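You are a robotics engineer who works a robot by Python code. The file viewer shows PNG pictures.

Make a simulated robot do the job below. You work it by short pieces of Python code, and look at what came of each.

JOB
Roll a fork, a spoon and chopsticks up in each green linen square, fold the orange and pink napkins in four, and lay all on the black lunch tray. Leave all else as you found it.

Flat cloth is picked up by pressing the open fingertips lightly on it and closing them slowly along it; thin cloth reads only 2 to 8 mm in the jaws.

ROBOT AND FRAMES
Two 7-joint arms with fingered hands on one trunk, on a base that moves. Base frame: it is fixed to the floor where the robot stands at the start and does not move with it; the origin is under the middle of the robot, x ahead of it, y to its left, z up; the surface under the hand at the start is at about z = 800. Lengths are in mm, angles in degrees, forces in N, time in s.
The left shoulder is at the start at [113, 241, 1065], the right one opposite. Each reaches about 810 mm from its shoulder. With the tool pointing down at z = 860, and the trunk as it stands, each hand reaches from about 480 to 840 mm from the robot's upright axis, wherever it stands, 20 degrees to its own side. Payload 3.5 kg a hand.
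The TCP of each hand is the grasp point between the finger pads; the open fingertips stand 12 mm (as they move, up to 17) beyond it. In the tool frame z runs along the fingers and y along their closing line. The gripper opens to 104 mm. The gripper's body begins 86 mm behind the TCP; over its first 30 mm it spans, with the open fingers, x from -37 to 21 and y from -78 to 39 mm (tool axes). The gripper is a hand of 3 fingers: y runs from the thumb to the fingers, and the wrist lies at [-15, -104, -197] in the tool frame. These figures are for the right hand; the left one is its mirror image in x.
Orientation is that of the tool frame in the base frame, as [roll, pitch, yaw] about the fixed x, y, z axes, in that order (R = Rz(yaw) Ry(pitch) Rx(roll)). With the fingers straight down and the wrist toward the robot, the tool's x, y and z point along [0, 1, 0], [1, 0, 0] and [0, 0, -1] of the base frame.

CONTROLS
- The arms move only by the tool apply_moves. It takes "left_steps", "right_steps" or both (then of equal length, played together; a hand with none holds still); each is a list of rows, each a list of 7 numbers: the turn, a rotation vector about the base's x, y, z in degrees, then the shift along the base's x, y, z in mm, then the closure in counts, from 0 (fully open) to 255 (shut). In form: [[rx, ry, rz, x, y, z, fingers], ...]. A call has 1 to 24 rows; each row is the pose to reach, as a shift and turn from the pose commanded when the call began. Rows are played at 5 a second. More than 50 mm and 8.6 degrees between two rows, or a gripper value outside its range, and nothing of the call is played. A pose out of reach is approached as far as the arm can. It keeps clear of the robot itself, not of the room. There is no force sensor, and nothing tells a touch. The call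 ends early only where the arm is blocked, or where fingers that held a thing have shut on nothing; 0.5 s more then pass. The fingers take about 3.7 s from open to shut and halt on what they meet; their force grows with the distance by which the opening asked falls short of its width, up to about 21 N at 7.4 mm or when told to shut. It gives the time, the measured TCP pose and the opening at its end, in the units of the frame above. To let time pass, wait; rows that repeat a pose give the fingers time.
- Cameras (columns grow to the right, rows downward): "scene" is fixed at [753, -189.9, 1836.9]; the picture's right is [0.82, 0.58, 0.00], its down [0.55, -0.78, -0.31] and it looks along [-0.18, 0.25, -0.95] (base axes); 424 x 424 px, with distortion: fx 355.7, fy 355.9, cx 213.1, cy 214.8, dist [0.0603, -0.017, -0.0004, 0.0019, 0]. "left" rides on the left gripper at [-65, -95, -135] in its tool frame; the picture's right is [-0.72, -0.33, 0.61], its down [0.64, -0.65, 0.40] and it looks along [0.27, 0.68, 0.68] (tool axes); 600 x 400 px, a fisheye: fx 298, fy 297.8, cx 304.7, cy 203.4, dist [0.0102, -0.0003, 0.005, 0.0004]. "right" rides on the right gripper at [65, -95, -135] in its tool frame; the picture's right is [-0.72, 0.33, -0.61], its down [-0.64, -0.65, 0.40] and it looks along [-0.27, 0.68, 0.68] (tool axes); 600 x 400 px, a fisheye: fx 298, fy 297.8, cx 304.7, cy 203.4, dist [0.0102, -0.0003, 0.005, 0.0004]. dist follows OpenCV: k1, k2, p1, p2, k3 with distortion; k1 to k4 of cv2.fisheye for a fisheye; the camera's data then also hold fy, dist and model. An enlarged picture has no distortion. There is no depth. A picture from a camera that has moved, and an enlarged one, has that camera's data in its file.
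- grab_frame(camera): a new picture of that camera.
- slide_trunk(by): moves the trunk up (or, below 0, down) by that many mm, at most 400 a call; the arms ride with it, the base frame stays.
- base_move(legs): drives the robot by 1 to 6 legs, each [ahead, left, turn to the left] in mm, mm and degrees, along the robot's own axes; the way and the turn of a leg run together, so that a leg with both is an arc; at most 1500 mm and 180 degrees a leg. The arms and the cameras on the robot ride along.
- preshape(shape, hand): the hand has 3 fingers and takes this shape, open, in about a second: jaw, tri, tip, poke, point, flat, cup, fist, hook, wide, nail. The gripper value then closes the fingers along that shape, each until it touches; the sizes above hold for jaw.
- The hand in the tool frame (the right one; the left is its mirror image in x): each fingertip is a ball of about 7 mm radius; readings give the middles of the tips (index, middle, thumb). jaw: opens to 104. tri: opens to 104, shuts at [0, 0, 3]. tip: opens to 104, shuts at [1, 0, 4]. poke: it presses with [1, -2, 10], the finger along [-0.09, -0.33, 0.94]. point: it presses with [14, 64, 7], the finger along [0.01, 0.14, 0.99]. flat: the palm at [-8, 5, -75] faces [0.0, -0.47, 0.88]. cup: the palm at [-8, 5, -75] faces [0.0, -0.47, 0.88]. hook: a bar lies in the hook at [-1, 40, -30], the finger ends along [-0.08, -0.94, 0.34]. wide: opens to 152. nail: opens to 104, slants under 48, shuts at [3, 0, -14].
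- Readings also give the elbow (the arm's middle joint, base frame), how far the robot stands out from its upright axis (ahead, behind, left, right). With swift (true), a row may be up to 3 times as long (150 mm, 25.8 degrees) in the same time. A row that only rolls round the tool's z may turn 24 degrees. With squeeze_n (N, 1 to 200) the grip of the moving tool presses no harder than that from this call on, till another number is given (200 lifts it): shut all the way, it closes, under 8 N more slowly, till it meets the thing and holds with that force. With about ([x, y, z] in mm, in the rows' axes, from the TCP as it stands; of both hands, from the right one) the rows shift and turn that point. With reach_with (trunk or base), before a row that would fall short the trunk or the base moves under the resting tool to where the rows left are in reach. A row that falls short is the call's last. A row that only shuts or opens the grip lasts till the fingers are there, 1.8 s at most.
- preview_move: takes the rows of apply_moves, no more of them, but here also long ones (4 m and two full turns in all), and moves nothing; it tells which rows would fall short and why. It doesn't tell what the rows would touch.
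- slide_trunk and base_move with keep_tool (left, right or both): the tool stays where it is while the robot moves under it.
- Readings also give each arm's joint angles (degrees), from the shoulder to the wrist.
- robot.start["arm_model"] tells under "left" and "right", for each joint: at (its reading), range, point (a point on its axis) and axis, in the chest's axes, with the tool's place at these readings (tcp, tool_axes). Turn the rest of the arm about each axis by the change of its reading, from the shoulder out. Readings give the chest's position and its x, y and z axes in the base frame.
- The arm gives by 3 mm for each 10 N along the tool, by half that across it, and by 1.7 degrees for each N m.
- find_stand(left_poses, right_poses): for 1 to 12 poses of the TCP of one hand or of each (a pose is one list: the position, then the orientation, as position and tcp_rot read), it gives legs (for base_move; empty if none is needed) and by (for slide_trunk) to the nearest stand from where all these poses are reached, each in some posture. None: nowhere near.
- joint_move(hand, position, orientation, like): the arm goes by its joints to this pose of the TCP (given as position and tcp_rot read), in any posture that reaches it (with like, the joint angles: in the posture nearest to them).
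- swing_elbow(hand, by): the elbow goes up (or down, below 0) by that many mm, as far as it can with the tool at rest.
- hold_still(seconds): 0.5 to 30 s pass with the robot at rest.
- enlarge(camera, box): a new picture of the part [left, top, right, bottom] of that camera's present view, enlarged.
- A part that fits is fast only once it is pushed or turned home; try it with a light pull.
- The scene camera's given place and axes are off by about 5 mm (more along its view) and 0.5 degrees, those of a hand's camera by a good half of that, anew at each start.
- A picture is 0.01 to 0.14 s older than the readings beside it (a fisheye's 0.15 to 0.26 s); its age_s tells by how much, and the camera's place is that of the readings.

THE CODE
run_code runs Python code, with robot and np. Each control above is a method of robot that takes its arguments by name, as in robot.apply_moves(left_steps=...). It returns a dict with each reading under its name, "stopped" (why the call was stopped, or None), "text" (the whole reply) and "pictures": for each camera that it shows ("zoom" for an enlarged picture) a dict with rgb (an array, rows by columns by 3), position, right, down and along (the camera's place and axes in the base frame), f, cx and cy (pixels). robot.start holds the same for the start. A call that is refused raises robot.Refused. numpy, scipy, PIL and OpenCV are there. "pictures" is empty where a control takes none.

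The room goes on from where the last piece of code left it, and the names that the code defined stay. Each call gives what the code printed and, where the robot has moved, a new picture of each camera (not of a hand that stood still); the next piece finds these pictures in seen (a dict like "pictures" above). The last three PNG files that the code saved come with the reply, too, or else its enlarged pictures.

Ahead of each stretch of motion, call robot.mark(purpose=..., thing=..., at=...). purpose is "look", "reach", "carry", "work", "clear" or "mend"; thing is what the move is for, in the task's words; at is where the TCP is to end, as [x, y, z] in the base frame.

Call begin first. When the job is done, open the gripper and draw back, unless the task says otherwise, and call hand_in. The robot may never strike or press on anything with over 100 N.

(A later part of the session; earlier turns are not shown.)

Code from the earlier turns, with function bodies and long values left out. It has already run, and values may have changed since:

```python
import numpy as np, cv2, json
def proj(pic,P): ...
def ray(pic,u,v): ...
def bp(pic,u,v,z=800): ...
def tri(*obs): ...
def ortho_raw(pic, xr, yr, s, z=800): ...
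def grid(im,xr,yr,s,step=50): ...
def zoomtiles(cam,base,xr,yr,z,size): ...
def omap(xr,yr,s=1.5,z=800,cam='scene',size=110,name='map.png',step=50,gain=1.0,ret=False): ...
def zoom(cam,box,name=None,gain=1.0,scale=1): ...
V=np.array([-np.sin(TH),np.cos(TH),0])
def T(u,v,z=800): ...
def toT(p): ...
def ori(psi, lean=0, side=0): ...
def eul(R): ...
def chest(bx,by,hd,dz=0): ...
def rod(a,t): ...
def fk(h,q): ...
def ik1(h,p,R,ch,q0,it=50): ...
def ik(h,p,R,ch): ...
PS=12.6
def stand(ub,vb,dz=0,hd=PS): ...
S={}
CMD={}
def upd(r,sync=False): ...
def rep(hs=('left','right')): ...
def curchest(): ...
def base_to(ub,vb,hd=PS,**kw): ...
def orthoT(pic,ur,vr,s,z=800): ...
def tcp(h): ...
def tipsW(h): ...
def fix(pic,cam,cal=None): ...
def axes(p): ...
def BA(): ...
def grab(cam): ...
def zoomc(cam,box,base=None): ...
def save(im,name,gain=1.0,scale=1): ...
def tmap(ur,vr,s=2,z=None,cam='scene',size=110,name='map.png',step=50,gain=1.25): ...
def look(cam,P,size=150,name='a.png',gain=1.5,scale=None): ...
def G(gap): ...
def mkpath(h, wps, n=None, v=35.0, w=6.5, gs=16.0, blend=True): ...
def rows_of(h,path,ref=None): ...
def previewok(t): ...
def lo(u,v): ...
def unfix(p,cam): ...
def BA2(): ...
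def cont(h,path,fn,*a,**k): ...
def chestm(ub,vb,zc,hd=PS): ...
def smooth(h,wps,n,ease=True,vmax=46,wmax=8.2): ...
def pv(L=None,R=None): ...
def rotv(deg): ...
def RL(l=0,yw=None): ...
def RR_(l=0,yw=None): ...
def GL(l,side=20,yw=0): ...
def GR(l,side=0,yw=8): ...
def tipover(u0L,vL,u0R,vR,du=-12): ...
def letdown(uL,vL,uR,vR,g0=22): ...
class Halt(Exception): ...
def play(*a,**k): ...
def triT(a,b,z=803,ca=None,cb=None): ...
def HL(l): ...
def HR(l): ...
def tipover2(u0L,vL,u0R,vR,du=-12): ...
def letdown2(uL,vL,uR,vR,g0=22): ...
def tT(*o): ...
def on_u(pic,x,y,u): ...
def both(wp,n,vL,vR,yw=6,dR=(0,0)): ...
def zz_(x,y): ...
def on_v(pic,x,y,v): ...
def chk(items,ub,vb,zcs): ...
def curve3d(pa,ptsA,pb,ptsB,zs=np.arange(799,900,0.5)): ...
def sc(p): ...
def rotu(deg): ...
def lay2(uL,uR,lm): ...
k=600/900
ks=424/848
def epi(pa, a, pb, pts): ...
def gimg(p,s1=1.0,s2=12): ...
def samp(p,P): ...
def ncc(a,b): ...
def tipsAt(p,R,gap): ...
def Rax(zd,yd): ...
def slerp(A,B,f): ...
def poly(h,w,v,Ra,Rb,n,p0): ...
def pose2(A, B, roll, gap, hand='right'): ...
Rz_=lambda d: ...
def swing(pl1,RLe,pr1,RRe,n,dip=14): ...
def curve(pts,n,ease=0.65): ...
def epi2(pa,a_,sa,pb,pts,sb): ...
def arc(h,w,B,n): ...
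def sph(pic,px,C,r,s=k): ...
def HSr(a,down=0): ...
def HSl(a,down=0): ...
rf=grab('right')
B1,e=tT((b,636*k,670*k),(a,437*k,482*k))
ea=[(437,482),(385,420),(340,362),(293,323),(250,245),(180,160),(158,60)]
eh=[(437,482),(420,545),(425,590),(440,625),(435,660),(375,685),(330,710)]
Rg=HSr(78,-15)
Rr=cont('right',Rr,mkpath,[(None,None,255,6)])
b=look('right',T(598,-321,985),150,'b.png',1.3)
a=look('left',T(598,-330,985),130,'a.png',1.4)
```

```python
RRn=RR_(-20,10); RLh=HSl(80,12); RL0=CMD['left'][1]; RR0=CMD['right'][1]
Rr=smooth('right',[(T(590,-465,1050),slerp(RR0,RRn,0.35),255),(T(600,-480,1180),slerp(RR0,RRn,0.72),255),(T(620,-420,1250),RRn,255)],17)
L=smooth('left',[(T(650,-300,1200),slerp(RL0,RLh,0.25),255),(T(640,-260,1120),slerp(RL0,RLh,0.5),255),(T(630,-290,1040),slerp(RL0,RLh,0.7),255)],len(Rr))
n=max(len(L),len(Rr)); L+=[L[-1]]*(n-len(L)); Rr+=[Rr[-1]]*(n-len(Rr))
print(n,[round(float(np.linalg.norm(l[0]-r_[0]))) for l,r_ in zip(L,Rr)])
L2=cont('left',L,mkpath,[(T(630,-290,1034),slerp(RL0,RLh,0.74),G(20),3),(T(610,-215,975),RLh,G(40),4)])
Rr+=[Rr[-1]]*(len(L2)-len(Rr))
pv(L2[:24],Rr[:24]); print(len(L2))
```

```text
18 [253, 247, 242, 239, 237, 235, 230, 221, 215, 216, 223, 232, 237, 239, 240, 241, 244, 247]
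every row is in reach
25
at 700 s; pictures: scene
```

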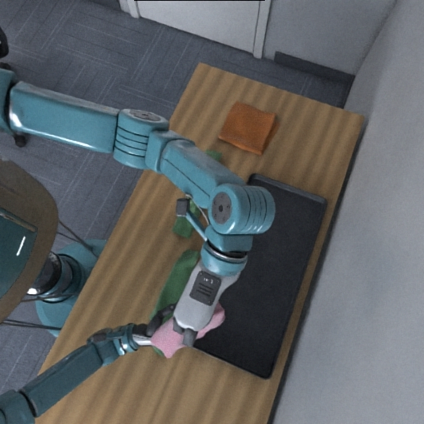

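```python
try: play(L,Rr[:len(L)])
except Halt: print('halt')
save(grab('left')['rgb'],'l.png',1.4,1.5); save(grab('right')['rgb'],'r.png',1.4,1.5)
c=look('scene',T(630,-350,1050),130,'c.png',1.1)
```

```text
left T [ 629.5 -289.9 1041.1] err [-0.5  0.1  1.1] rot err 0.3 gap 5.8 g 255 tips [[-6.0, 7.9, 2.2], [11.4, 6.9, 2.2], [0.7, -1.6, -0.4]] q [26, 28, -20, 84, 102, -48, -14] elb [ 280.  -27. 1078.]
right T [ 619.9 -419.9 1252.2] err [-0.1  0.1  2.2] rot err 0.2 gap 4.0 g 255 tips [[6.3, 7.8, 3.4], [-10.9, 7.0, 2.4], [0.1, -4.0, 1.3]] q [90, 20, -70, 112, 37, -96, 68] elb [ 440. -716. 1310.]
t 706.5 stopped None
at 708 s; pictures: scene, right, left, l.png, r.png, c.png
```

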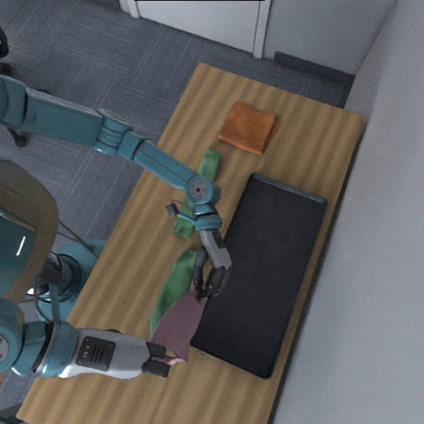

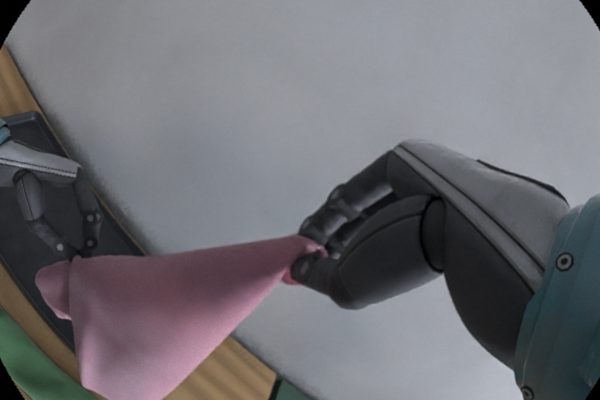

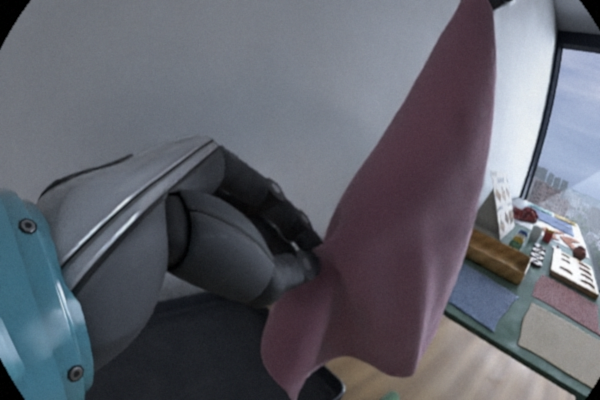

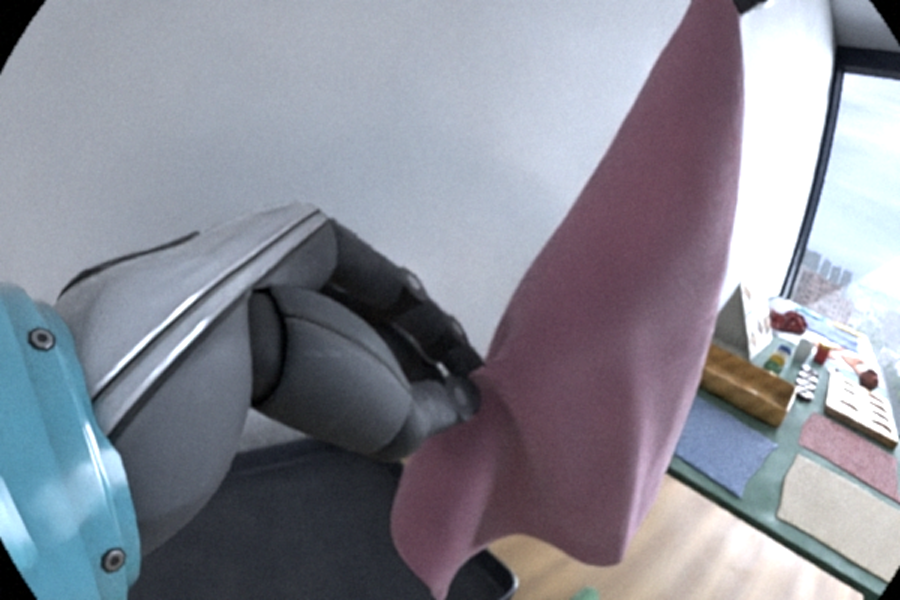

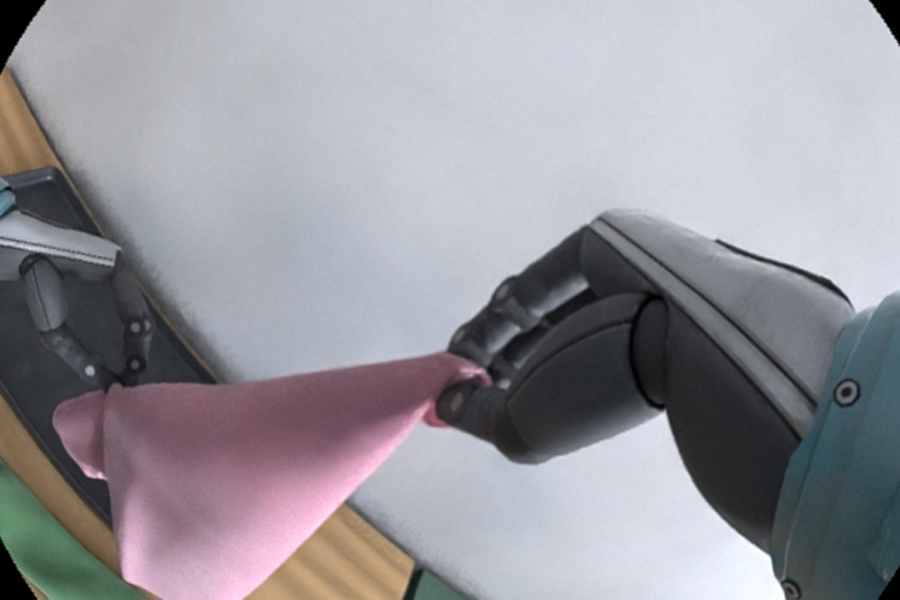

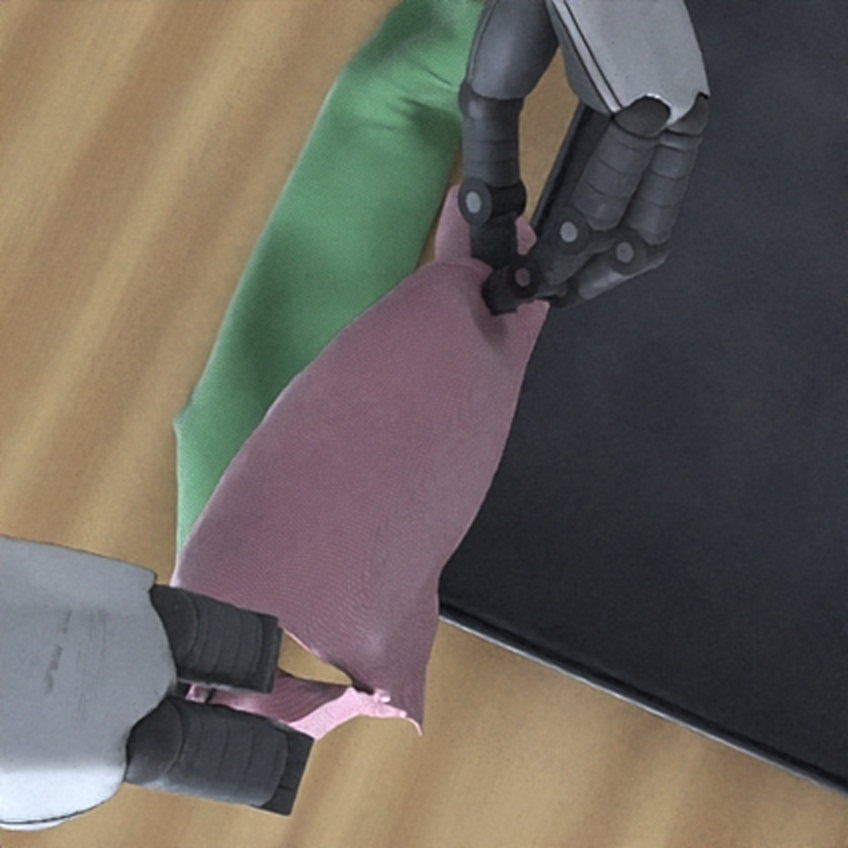

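```python
L=mkpath('left',[(T(630,-295,1034),slerp(RL0,RLh,0.74),G(20),3),(T(605,-240,975),RLh,G(38),5)])
try: play(L,None)
except Halt: print('halt')
robot.hold_still(seconds=1.0)
lf=grab('left'); save(lf['rgb'],'l.png',1.6,1.5); 
b=look('right',T(620,-420,1020),260,'b.png',1.3)
c=look('scene',T(630,-420,1000),110,'c.png',1.1)
```

```text
left T [ 604.  -239.9  976.1] err [-1.   0.1  1.1] rot err 0.1 gap 34.6 g 162 tips [[-5.6, 26.3, 4.3], [10.8, 26.2, 3.7], [0.3, -26.3, 3.3]] q [7, 28, -14, 88, 107, -31, 0] elb [ 194.  -25. 1050.]
t 709.7 stopped None
at 715 s; pictures: scene, left, l.png, b.png, c.png
```

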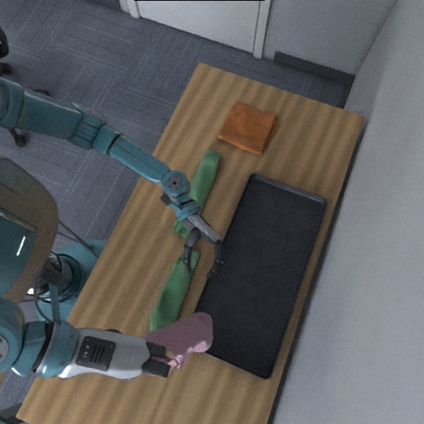

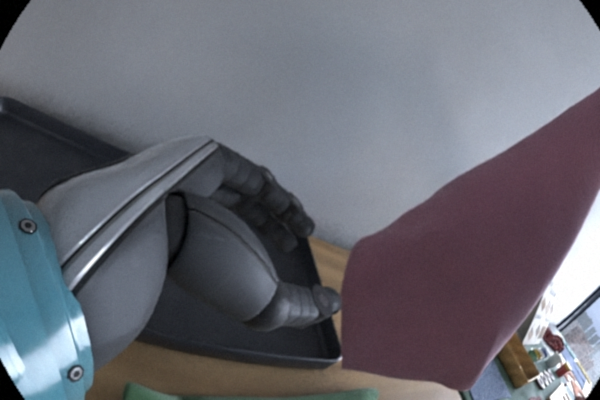

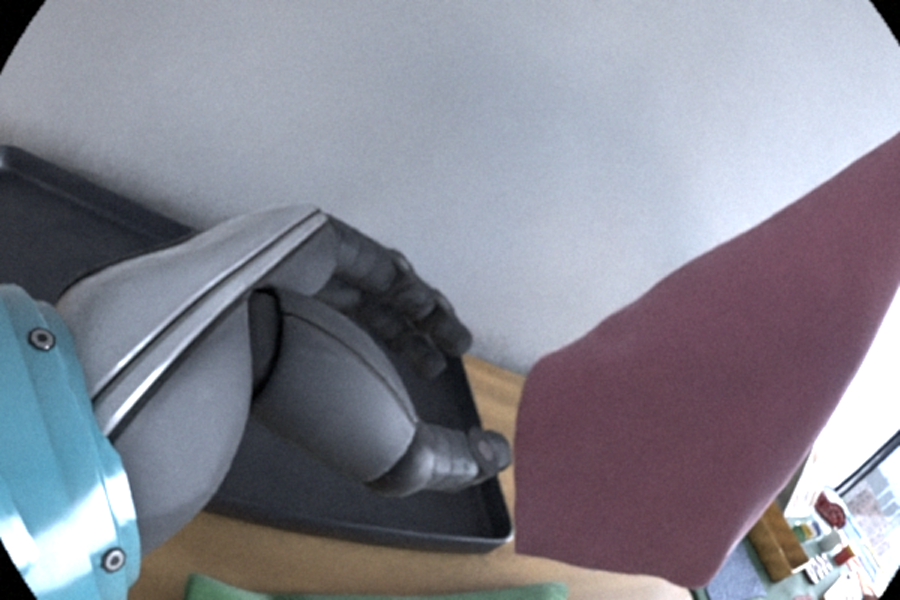

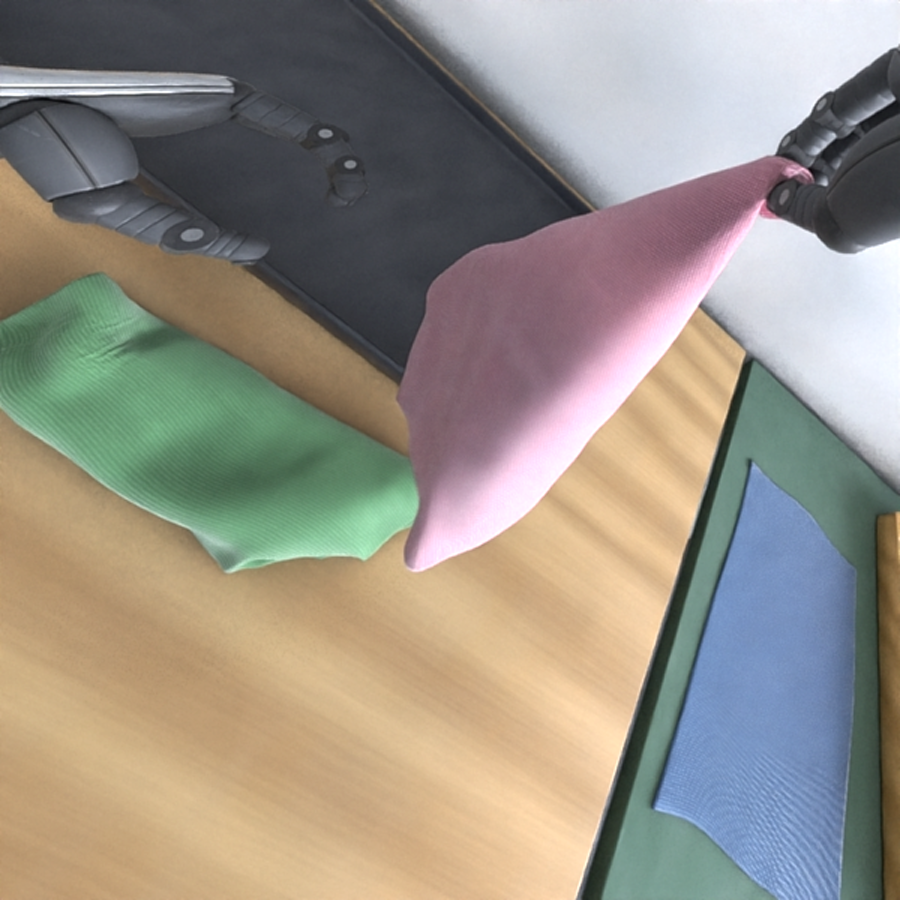

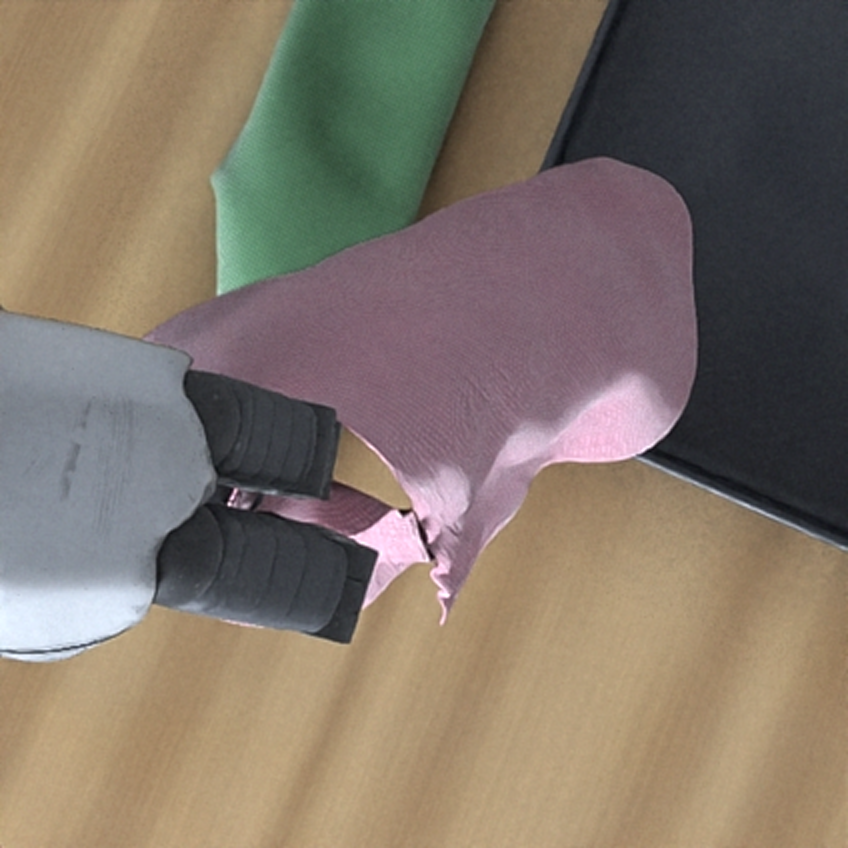

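```python
print(S["right joints allow a turn about the tool's z of"])
for z in (950,1000,1100): print(z,np.round(toT(bp(c,443*ks,622*ks,z))),np.round(toT(bp(c,420*ks,530*ks,z))),np.round(toT(bp(c,660*ks,420*ks,z))),np.round(toT(bp(c,545*ks,470*ks,z))))
for yw in (-110,-90,-70,-50,110,130,150,170):
    print(yw,end=' '); chk([('right',T(u_,v_,1250),ori(PS+yw,l_)) for u_,v_ in ((660,-450),(620,-560),(520,-400)) for l_ in (-20,0,20)],109,-400,[1318])
```

```text
[120.0, -170.0]
950 [ 652. -471.  950.] [ 635. -450.  950.] [ 690. -394.  950.] [ 663. -420.  950.]
1000 [ 654. -464. 1000.] [ 638. -445. 1000.] [ 690. -391. 1000.] [ 665. -416. 1000.]
1100 [ 659. -451. 1100.] [ 645. -434. 1100.] [ 691. -387. 1100.] [ 669. -409. 1100.]
-110 1318 r:e114/m0j6 r:e48/m0j3 r:e0/m3j6 r:e75/m0j3 r:e0/m3j6 r:e0/m15j6 r:e149/m0j2 r:e0/m0j2 r:e0/m7j7
-90 1318 r:e70/m0j2 r:e15/m0j6 r:e0/m9j6 r:e0/m0j3 r:e0/m10j6 r:e0/m16j6 r:e76/m0j2 r:e0/m6j2 r:e0/m17j7
-70 1318 r:e0/m1j6 r:e0/m10j6 r:e0/m14j6 r:e0/m11j6 r:e0/m15j6 r:e0/m18j6 r:e0/m0j6 r:e0/m12j2 r:e0/m22j6
-50 1318 r:e0/m14j6 r:e0/m18j6 r:e0/m18j6 r:e0/m16j6 r:e0/m20j6 r:e0/m21j6 r:e0/m7j2 r:e0/m19j2 r:e0/m23j6
110 1318 r:e13/m3j4 r:e7/m11j4 r:e5/m9j4 r:e0/m12j6 r:e0/m16j6 r:e0/m19j6 r:e0/m32j6 r:e0/m30j6 r:e0/m27j6
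130 1318 r:e60/m2j6 r:e38/m3j6 r:e26/m0j4 r:e24/m0j5 r:e0/m4j6 r:e0/m15j6 r:e0/m18j6 r:e0/m21j6 r:e0/m23j6
150 1318 r:e103/m3j6 r:e63/m3j6 r:e20/m3j6 r:e69/m0j5 r:e32/m0j5 r:e0/m11j6 r:e0/m3j6 r:e0/m12j6 r:e0/m19j6
170 1318 r:e140/m0j6 r:e83/m3j6 r:e22/m0j6 r:e108/m0j5 r:e40/m0j5 r:e0/m9j6 r:e79/m0j5 r:e0/m3j6 r:e0/m16j6
at 715 s; pictures: none, as the robot has not moved
```

```python
for a_ in (10,30,50):
    print(a_,end=' '); chk([('left',T(u_,v_,950),HSl(a_,0)) for u_,v_ in ((650,-500),(650,-420),(650,-340),(560,-470),(560,-390),(560,-310))],109,-400,[1318])
for yw in (-70,-50,-30):
    print(yw,end=' '); chk([('right',T(u_,v_,1250),ori(PS+yw,l_)) for u_,v_ in ((700,-380),(700,-450),(740,-380)) for l_ in (0,20)],109,-400,[1318])
```

```text
10 1318 l:e195/m0j2 l:e111/m0j7 l:e98/m0j7 l:e102/m0j7 l:e88/m0j7 l:e97/m0j7
30 1318 l:e113/m0j7 l:e0/m17j2 l:e0/m24j2 l:e90/m0j7 l:e0/m23j2 l:e0/m27j2
50 1318 l:e0/m16j2 l:e0/m19j2 l:e0/m25j2 l:e0/m22j2 l:e0/m18j2 l:e0/m29j2
-70 1318 r:e53/m2j2 r:e37/m3j2 r:e12/m0j2 r:e11/m9j2 r:e81/m0j2 r:e69/m4j2
-50 1318 r:e33/m0j2 r:e28/m4j2 r:e0/m15j2 r:e2/m8j2 r:e43/m0j2 r:e63/m7j2
-30 1318 r:e0/m10j2 r:e21/m0j2 r:e0/m25j6 r:e0/m16j2 r:e14/m1j2 r:e53/m6j2
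at 715 s; pictures: none, as the robot has not moved
```

```python
Rr=smooth('right',[(T(590,-430,1265),ori(PS+60,-10),255),(T(545,-420,1272),ori(PS+115,3),255),(T(520,-400,1275),ori(PS+165,15),255)],22)
L=smooth('left',[(T(580,-190,980),HSl(108,0),G(38))],len(Rr))
print(len(Rr)); pv(L,Rr)
for l_ in (5,15,25): chk([('right',T(u_,v_,1275),ori(PS+165,l_)) for u_,v_ in ((520,-400),(490,-400),(490,-440),(520,-460))],109,-400,[1318])
chk([('left',T(540,-330,975),HSl(a_,d_)) for a_ in (100,110,120) for d_ in (-15,0)],109,-400,[1318])
```

```text
26
Traceback (most recent call last):
  File "code309", line 3, in <module>
    print(len(Rr)); pv(L,Rr)
                    ~~^^^^^^
  File "code43", line 4, in pv
    t=robot.preview_move(**args)['text']; print('\n'.join(l for l in t.split('\n') if 'fingertips' not in l))
      ~~~~~~~~~~~~~~~~~~^^^^^^^^
Refused: the rows must be a list of 1 to 24 entries
at 715 s; pictures: none, as the robot has not moved
```

```python
Rr=smooth('right',[(T(590,-430,1265),ori(PS+60,-10),255),(T(545,-420,1272),ori(PS+112,3),255),(T(510,-410,1275),ori(PS+163,15),255)],22,ease=False)
L=smooth('left',[(T(580,-190,980),HSl(108,0),G(38))],len(Rr))
print(len(Rr)); pv(L,Rr)
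for l_ in (5,15,25): chk([('right',T(u_,v_,1275),ori(PS+163,l_)) for u_,v_ in ((510,-410),(490,-400),(490,-440),(520,-460))],109,-400,[1318])
chk([('left',T(540,-330,975),HSl(a_,d_)) for a_ in (100,110,120) for d_ in (-15,0)],109,-400,[1318])
```

```text
22
every row is in reach
1318 r:e0/m8j6 r:e0/m10j6 r:e0/m10j6 r:e0/m7j6
1318 r:e0/m13j6 r:e0/m14j6 r:e0/m15j6 r:e0/m13j6
1318 r:e0/m18j6 r:e0/m19j6 r:e0/m19j6 r:e0/m17j6
1318 l:e0/m26j2 l:e0/m33j2 l:e0/m28j2 l:e0/m34j2 l:e0/m24j6 l:e0/m34j6
at 715 s; pictures: scene
```

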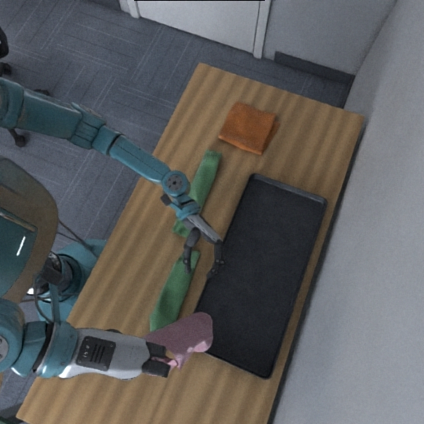

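```python
try: play(L,Rr)
except Halt: print('halt')
robot.hold_still(seconds=0.8)
a=look('left',T(520,-370,990),300,'a.png',1.8)
b=look('right',T(520,-380,1020),260,'b.png',1.4)
c=look('scene',T(520,-390,1000),110,'c.png',1.1)
```

```text
left T [ 579.6 -190.4  981.6] err [-0.4 -0.4  1.6] rot err 0.3 gap 34.6 g 162 tips [[-5.6, 26.3, 4.3], [10.8, 26.2, 3.7], [0.3, -26.3, 3.3]] q [29, 26, -13, 44, 124, -82, -20] elb [ 294.  -32. 1084.]
right T [ 510.1 -409.6 1276.7] err [0.1 0.4 1.7] rot err 0.2 gap 4.0 g 255 tips [[6.2, 3.4, 1.2], [-11.4, 8.7, 2.4], [-3.2, -3.5, 0.0]] q [111, 6, -82, 71, 127, -106, -90] elb [ 434. -645. 1414.]
t 719.8 stopped None
at 724 s; pictures: scene, right, left, a.png, b.png, c.png
```

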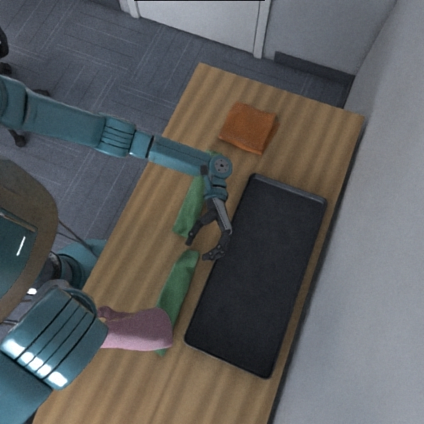

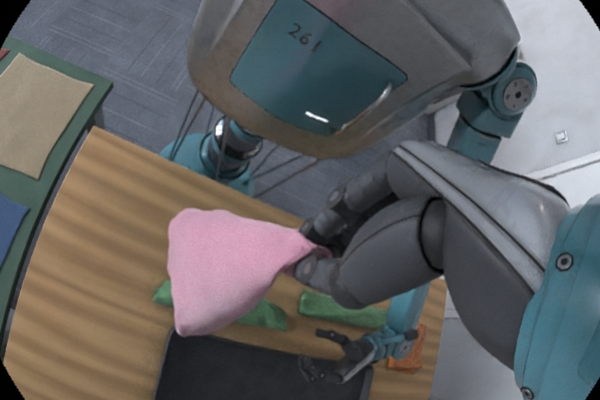

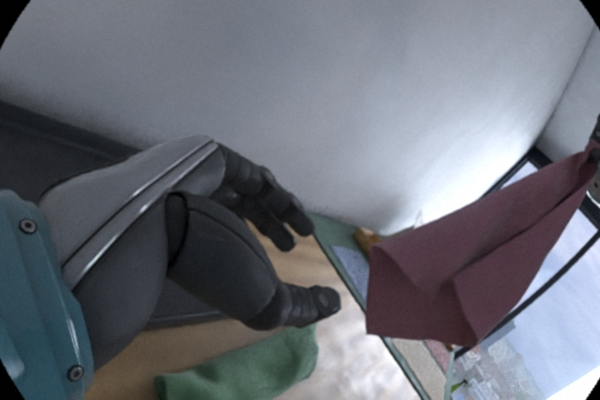

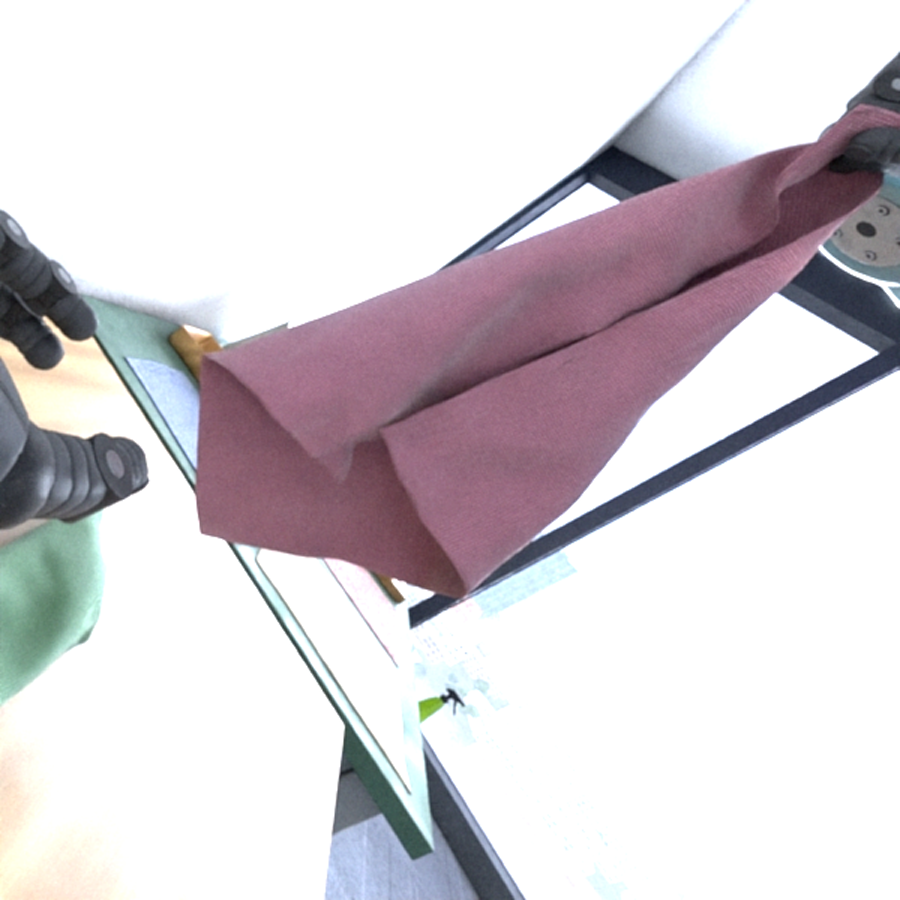

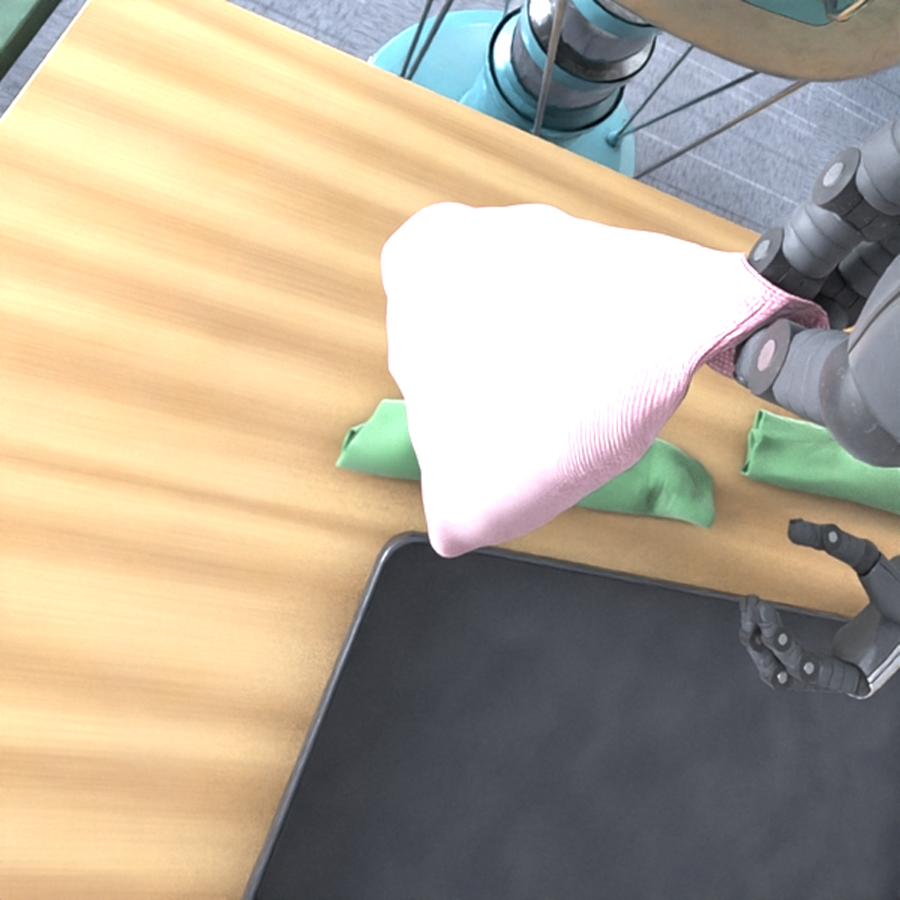

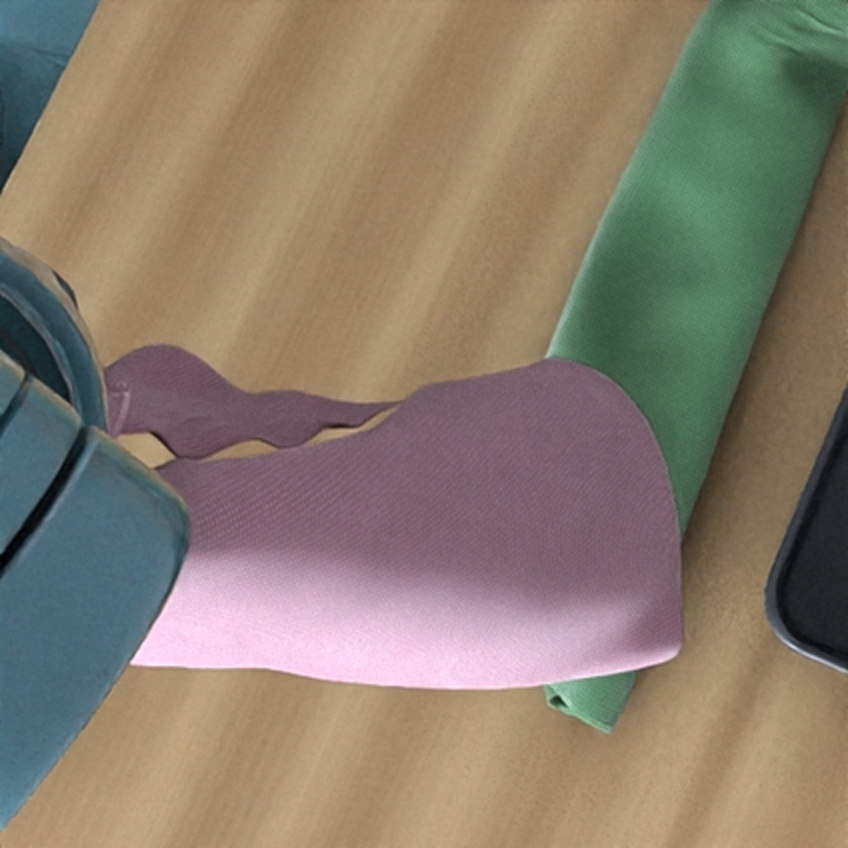

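```python
print('A1',tT((a,380*k,430*k),(c,402*ks,403*ks)))
ew=[(402,403),(360,403),(320,396),(280,391),(240,390),(205,358),(165,345),(130,352),(105,370)]
for p in [(395,470),(420,520),(445,560),(465,595)]: print('hem',p,epi2(a,p,k,c,ew,ks))
es=[(402,403),(360,425),(325,428),(290,447),(255,439),(190,458),(150,433),(115,435)]
for p in [(420,412),(480,387),(560,352),(680,292)]: print('side',p,epi2(a,p,k,c,es,ks))
eb=[(550,357),(490,374),(425,385),(370,430),(290,450),(190,460)]
for p in [(343,482),(315,457),(265,405),(215,358)]: print('B2',p,epi2(a,p,k,c,eb,ks))
print('cam',toT(a['position']))
a2=look('left',T(520,-385,975),110,'a.png',2.2)
```

```text
A1 (array([ 517.4, -383.9, 1034.4]), [0.0, 0.0])
hem (395, 470) (array([ 497.2, -390.6, 1026.4]), 0.1, array([335., 399.]))
hem (420, 520) (array([ 470.6, -398.7, 1019. ]), 0.0, array([247., 390.]))
hem (445, 560) (array([ 450.6, -395.7, 1016. ]), 0.0, array([193., 354.]))
hem (465, 595) (array([ 432.5, -402.1, 1012. ]), 0.0, array([133., 351.]))
side (420, 412) (array([ 513.8, -393. , 1056.6]), 0.0, array([359., 425.]))
side (480, 387) (array([ 507.7, -402.3, 1088.7]), 0.0, array([294., 445.]))
side (560, 352) (array([ 501. , -407.7, 1129.5]), 0.0, array([220., 449.]))
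side (680, 292) (array([ 495. , -408.6, 1186.5]), 0.0, array([127., 434.]))
B2 (343, 482) (array([ 505.5, -393.7,  999.6]), 0.1, array([377., 424.]))
B2 (315, 457) (array([ 524.1, -371.6,  999. ]), 0.0, array([466., 378.]))
B2 (265, 405) (array([ 552.1, -355.5,  998.6]), 7.4, array([550., 357.]))
B2 (215, 358) (array([ 569.7, -350.4,  997. ]), 25.7, array([550., 357.]))
cam [ 527.38679043  -32.30821525 1047.90134868]
at 724 s; pictures: a.png
```

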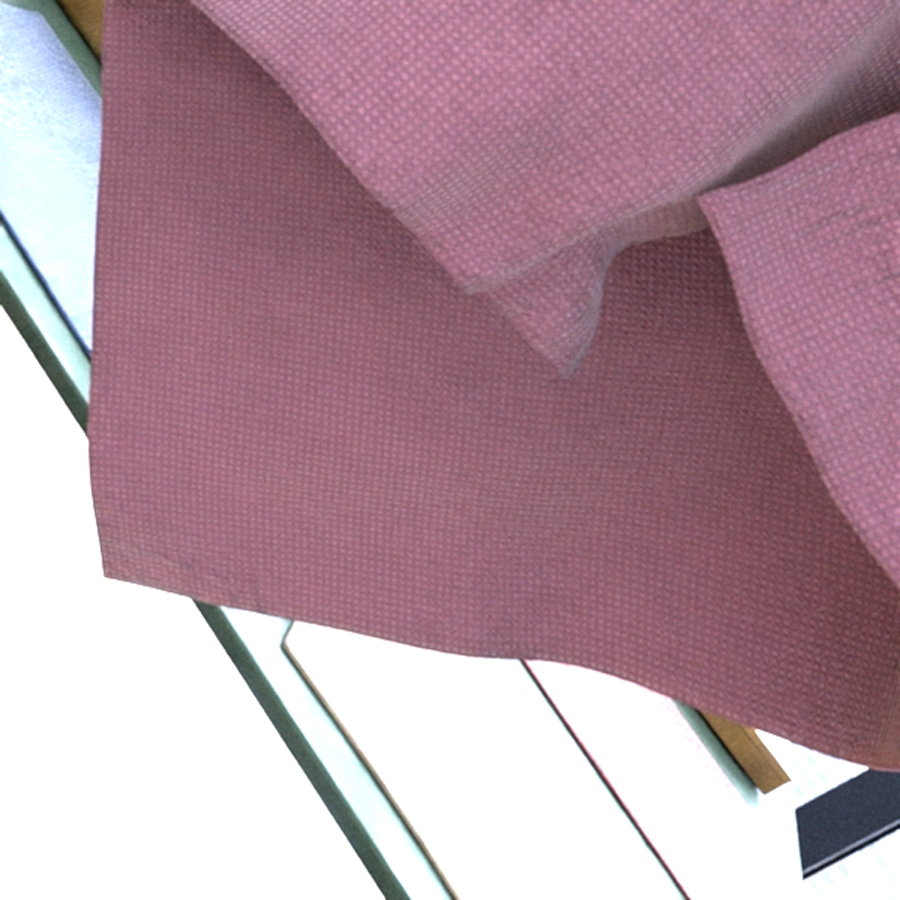

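```python
Cp=CMD['right'][0]
o,d=ray(a,200*k,533*k)
for v_ in (-420,-440,-460,-480):
    P=o+d*((v_-o@V)/(d@V)); print(np.round(toT(P)),round(float(np.linalg.norm(P-Cp))))
print(tT((a,200*k,533*k),(b,392*k,375*k)))
chk([('right',T(u_,v_,z_),ori(PS+163,l_)) for u_,v_,z_ in ((500,-520,1200),(500,-480,1130),(500,-420,1090)) for l_ in (5,20)],109,-400,[1318,1250])
```

```text
[ 524. -420.  899.] 376
[ 524. -440.  891.] 385
[ 524. -460.  884.] 395
[ 523. -480.  876.] 405
(array([ 523.2, -450.1,  887.6]), [0.5, 0.5])
1318 r:e0/m14j6 r:e0/m22j6 r:e0/m20j6 r:e0/m27j6 r:e0/m22j6 r:e0/m29j6
1250 r:e0/m11j6 r:e0/m17j6 r:e0/m17j6 r:e0/m23j6 r:e0/m20j6 r:e0/m26j6
at 724 s; pictures: none, as the robot has not moved
```

```python
R163=ori(PS+163,15)
Rr=smooth('right',[(T(505,-495,1240),R163,255),(T(505,-490,1190),R163,255),(T(505,-445,1140),R163,255),(T(505,-415,1112),R163,255)],14)
L=smooth('left',[(T(540,-215,915),HSl(100,15),G(38))],len(Rr))
pv(L,Rr)
try: play(L,Rr)
except Halt: print('halt')
a=look('left',T(510,-390,900),300,'a.png',1.8)
b=look('right',T(510,-420,900),330,'b.png',1.0)
c=look('scene',T(520,-420,880),110,'c.png',1.1)
```

```text
every row is in reach
left T [ 539.1 -214.8  916.7] err [-0.9  0.2  1.7] rot err 0.2 gap 34.6 g 162 tips [[-5.6, 26.3, 4.3], [10.8, 26.2, 3.7], [0.3, -26.3, 3.3]] q [10, 28, -11, 70, 115, -60, -21] elb [ 208.  -21. 1054.]
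right T [ 504.5 -414.7 1113.6] err [-0.5  0.3  1.6] rot err 0.2 gap 4.0 g 255 tips [[6.2, 3.4, 1.2], [-11.4, 8.7, 2.4], [-3.2, -3.5, 0.0]] q [97, 12, -92, 85, 116, -89, -91] elb [ 448. -673. 1335.]
t 727.5 stopped None
at 730 s; pictures: scene, right, left, a.png, b.png, c.png
```

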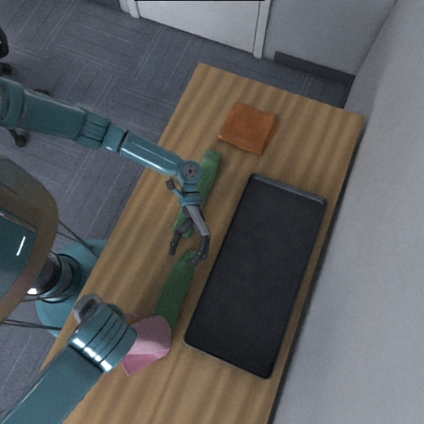

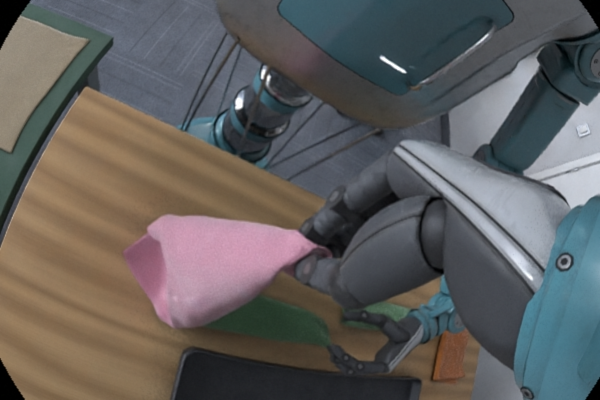

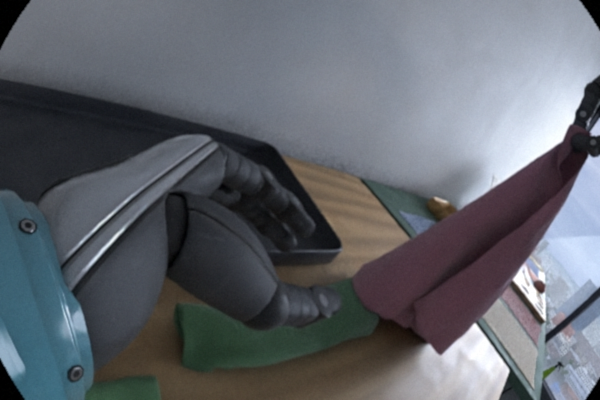

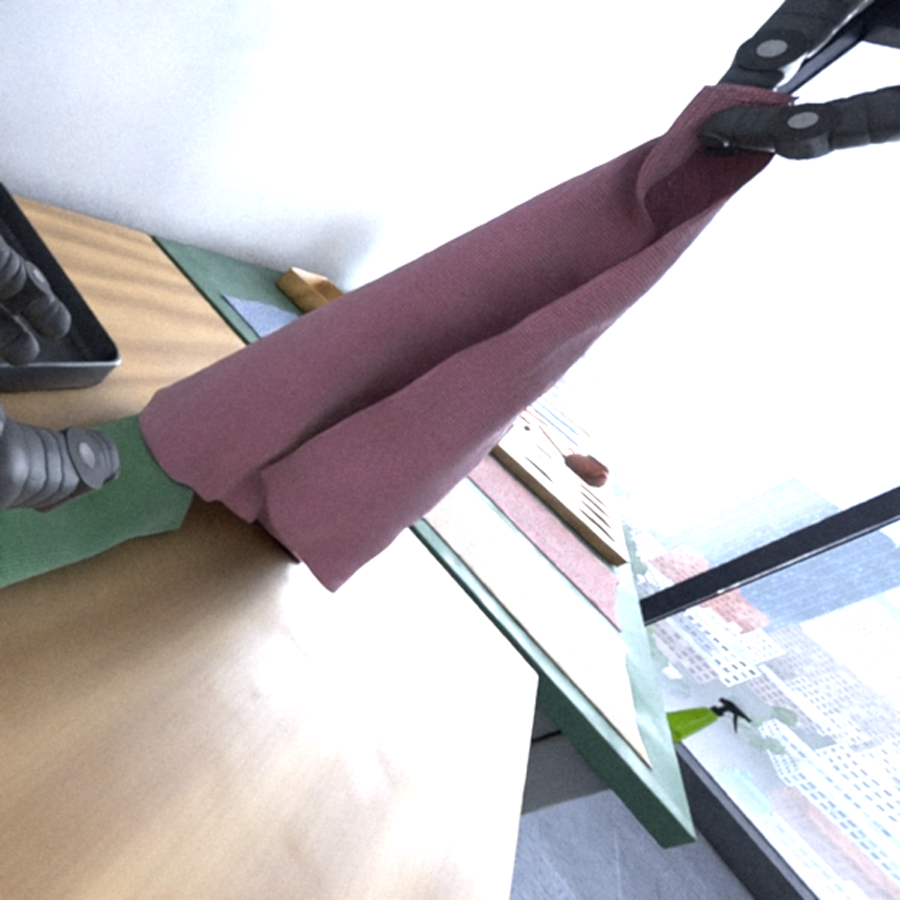

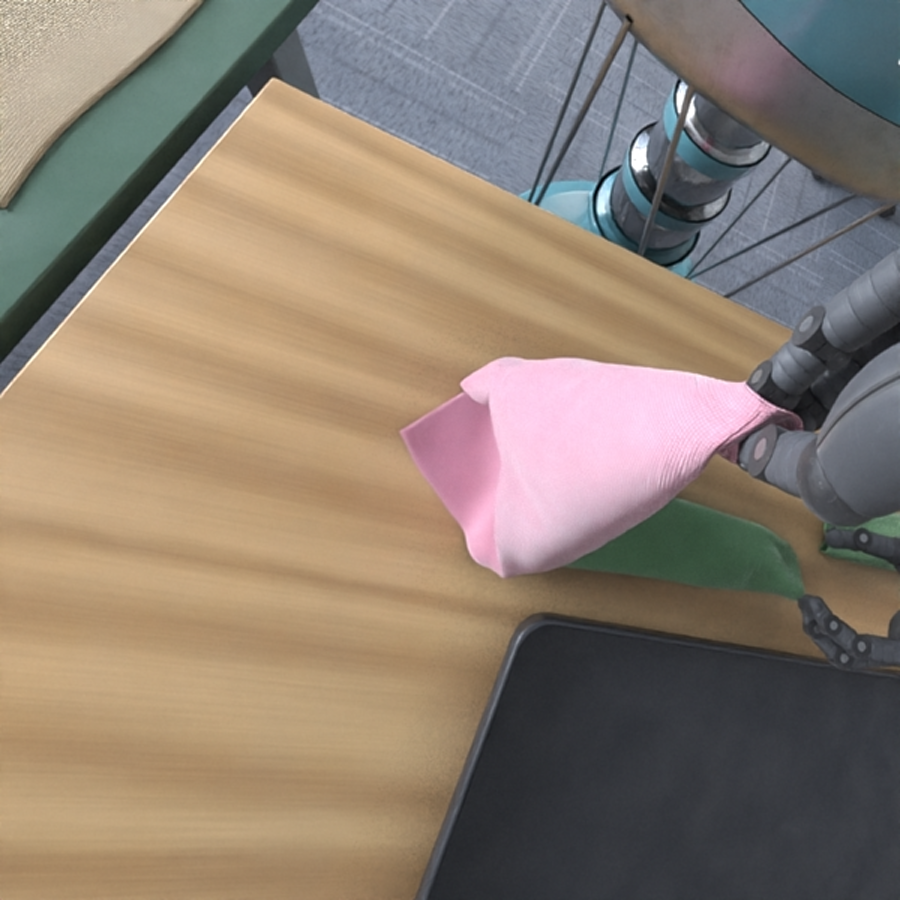

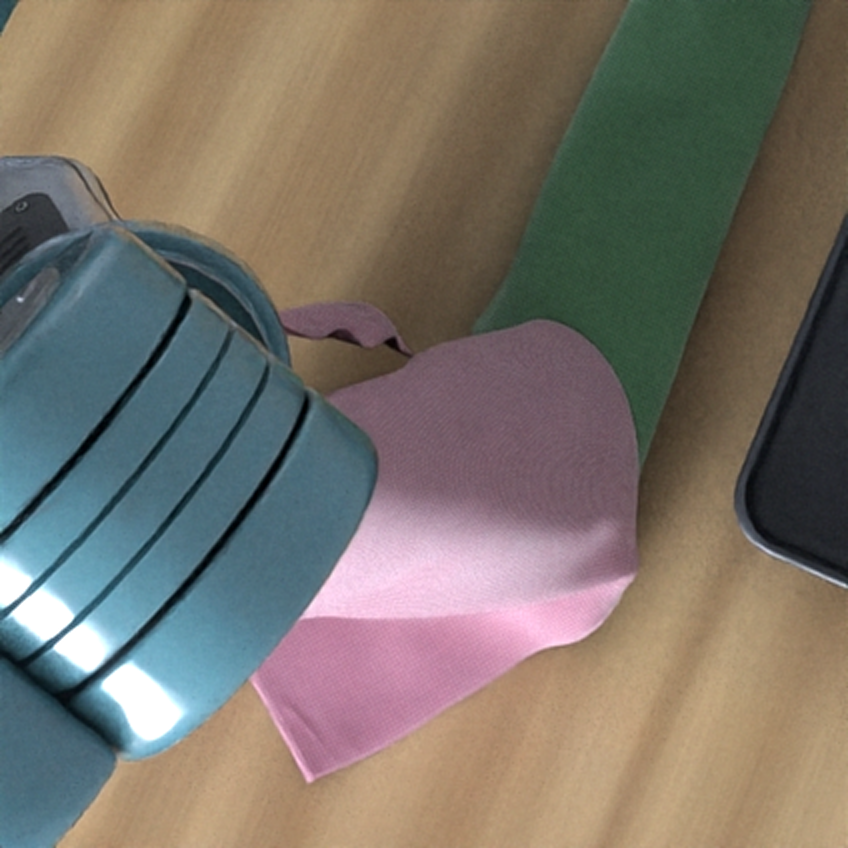

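```python
for yw in (150,163):
  for l_ in (15,28):
    print(yw,l_,end=' '); chk([('right',T(u_,v_,z_),ori(PS+yw,l_)) for u_,v_,z_ in ((560,-450,1230),(590,-450,1200),(590,-530,1140),(590,-600,1085),(590,-640,1040))],109,-400,[1318])
chk([('left',T(u_,v_,860),HSl(a_,25)) for u_,v_ in ((500,-480),(500,-540)) for a_ in (60,80,100)],109,-400,[1318,1250])
```

```text
150 15 1318 r:e0/m16j6 r:e0/m15j6 r:e0/m20j6 r:e0/m22j6 r:e0/m23j6
150 28 1318 r:e0/m21j6 r:e0/m22j6 r:e0/m26j6 r:e0/m28j6 r:e0/m30j6
163 15 1318 r:e0/m13j6 r:e0/m12j6 r:e0/m17j6 r:e0/m20j6 r:e0/m21j6
163 28 1318 r:e0/m20j6 r:e0/m21j6 r:e0/m25j6 r:e0/m27j6 r:e0/m29j6
1318 l:e0/m14j2 l:e0/m31j2 l:e0/m44j2 l:e0/m14j2 l:e0/m21j2 l:e0/m34j2
1250 l:e0/m22j2 l:e0/m36j2 l:e0/m48j4 l:e0/m17j2 l:e0/m27j2 l:e0/m39j2
at 730 s; pictures: none, as the robot has not moved
```

```python
R163=ori(PS+160,20)
Rr=smooth('right',[(T(525,-435,1190),R163,255),(T(570,-450,1232),R163,255),(T(590,-500,1200),R163,255),(T(590,-580,1145),R163,255),(T(590,-655,1080),R163,255)],19)
L=smooth('left',[(T(500,-330,925),HSl(95,22),G(38))],len(Rr)); 
L=[CMD['left']]*6+smooth('left',[(T(500,-340,915),HSl(95,22),G(38))],len(Rr)-6)
print(len(L),len(Rr)); pv(L,Rr)
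try: play(L,Rr)
except Halt: print('halt')
a=look('left',T(560,-560,880),330,'a.png',1.6)
b=look('right',T(580,-560,860),380,'b.png',1.1)
c=look('scene',T(570,-540,850),130,'c.png',1.1)
```

```text
19 19
every row is in reach
left T [ 499.5 -340.   917. ] err [-0.5 -0.   2. ] rot err 0.3 gap 34.6 g 162 tips [[-5.6, 26.3, 4.3], [10.8, 26.2, 3.7], [0.3, -26.3, 3.3]] q [0, 26, -25, 96, 91, -31, 1] elb [ 160.  -37. 1040.]
right T [ 589.9 -655.6 1082.3] err [-0.1 -0.6  2.3] rot err 0.2 gap 4.0 g 255 tips [[6.2, 3.4, 1.2], [-11.4, 8.7, 2.4], [-3.2, -1.7, -0.1]] q [94, 40, -95, 81, 107, -95, -119] elb [ 396. -812. 1321.]
t 734.1 stopped None
at 734 s; pictures: scene, right, left, a.png, b.png, c.png
```

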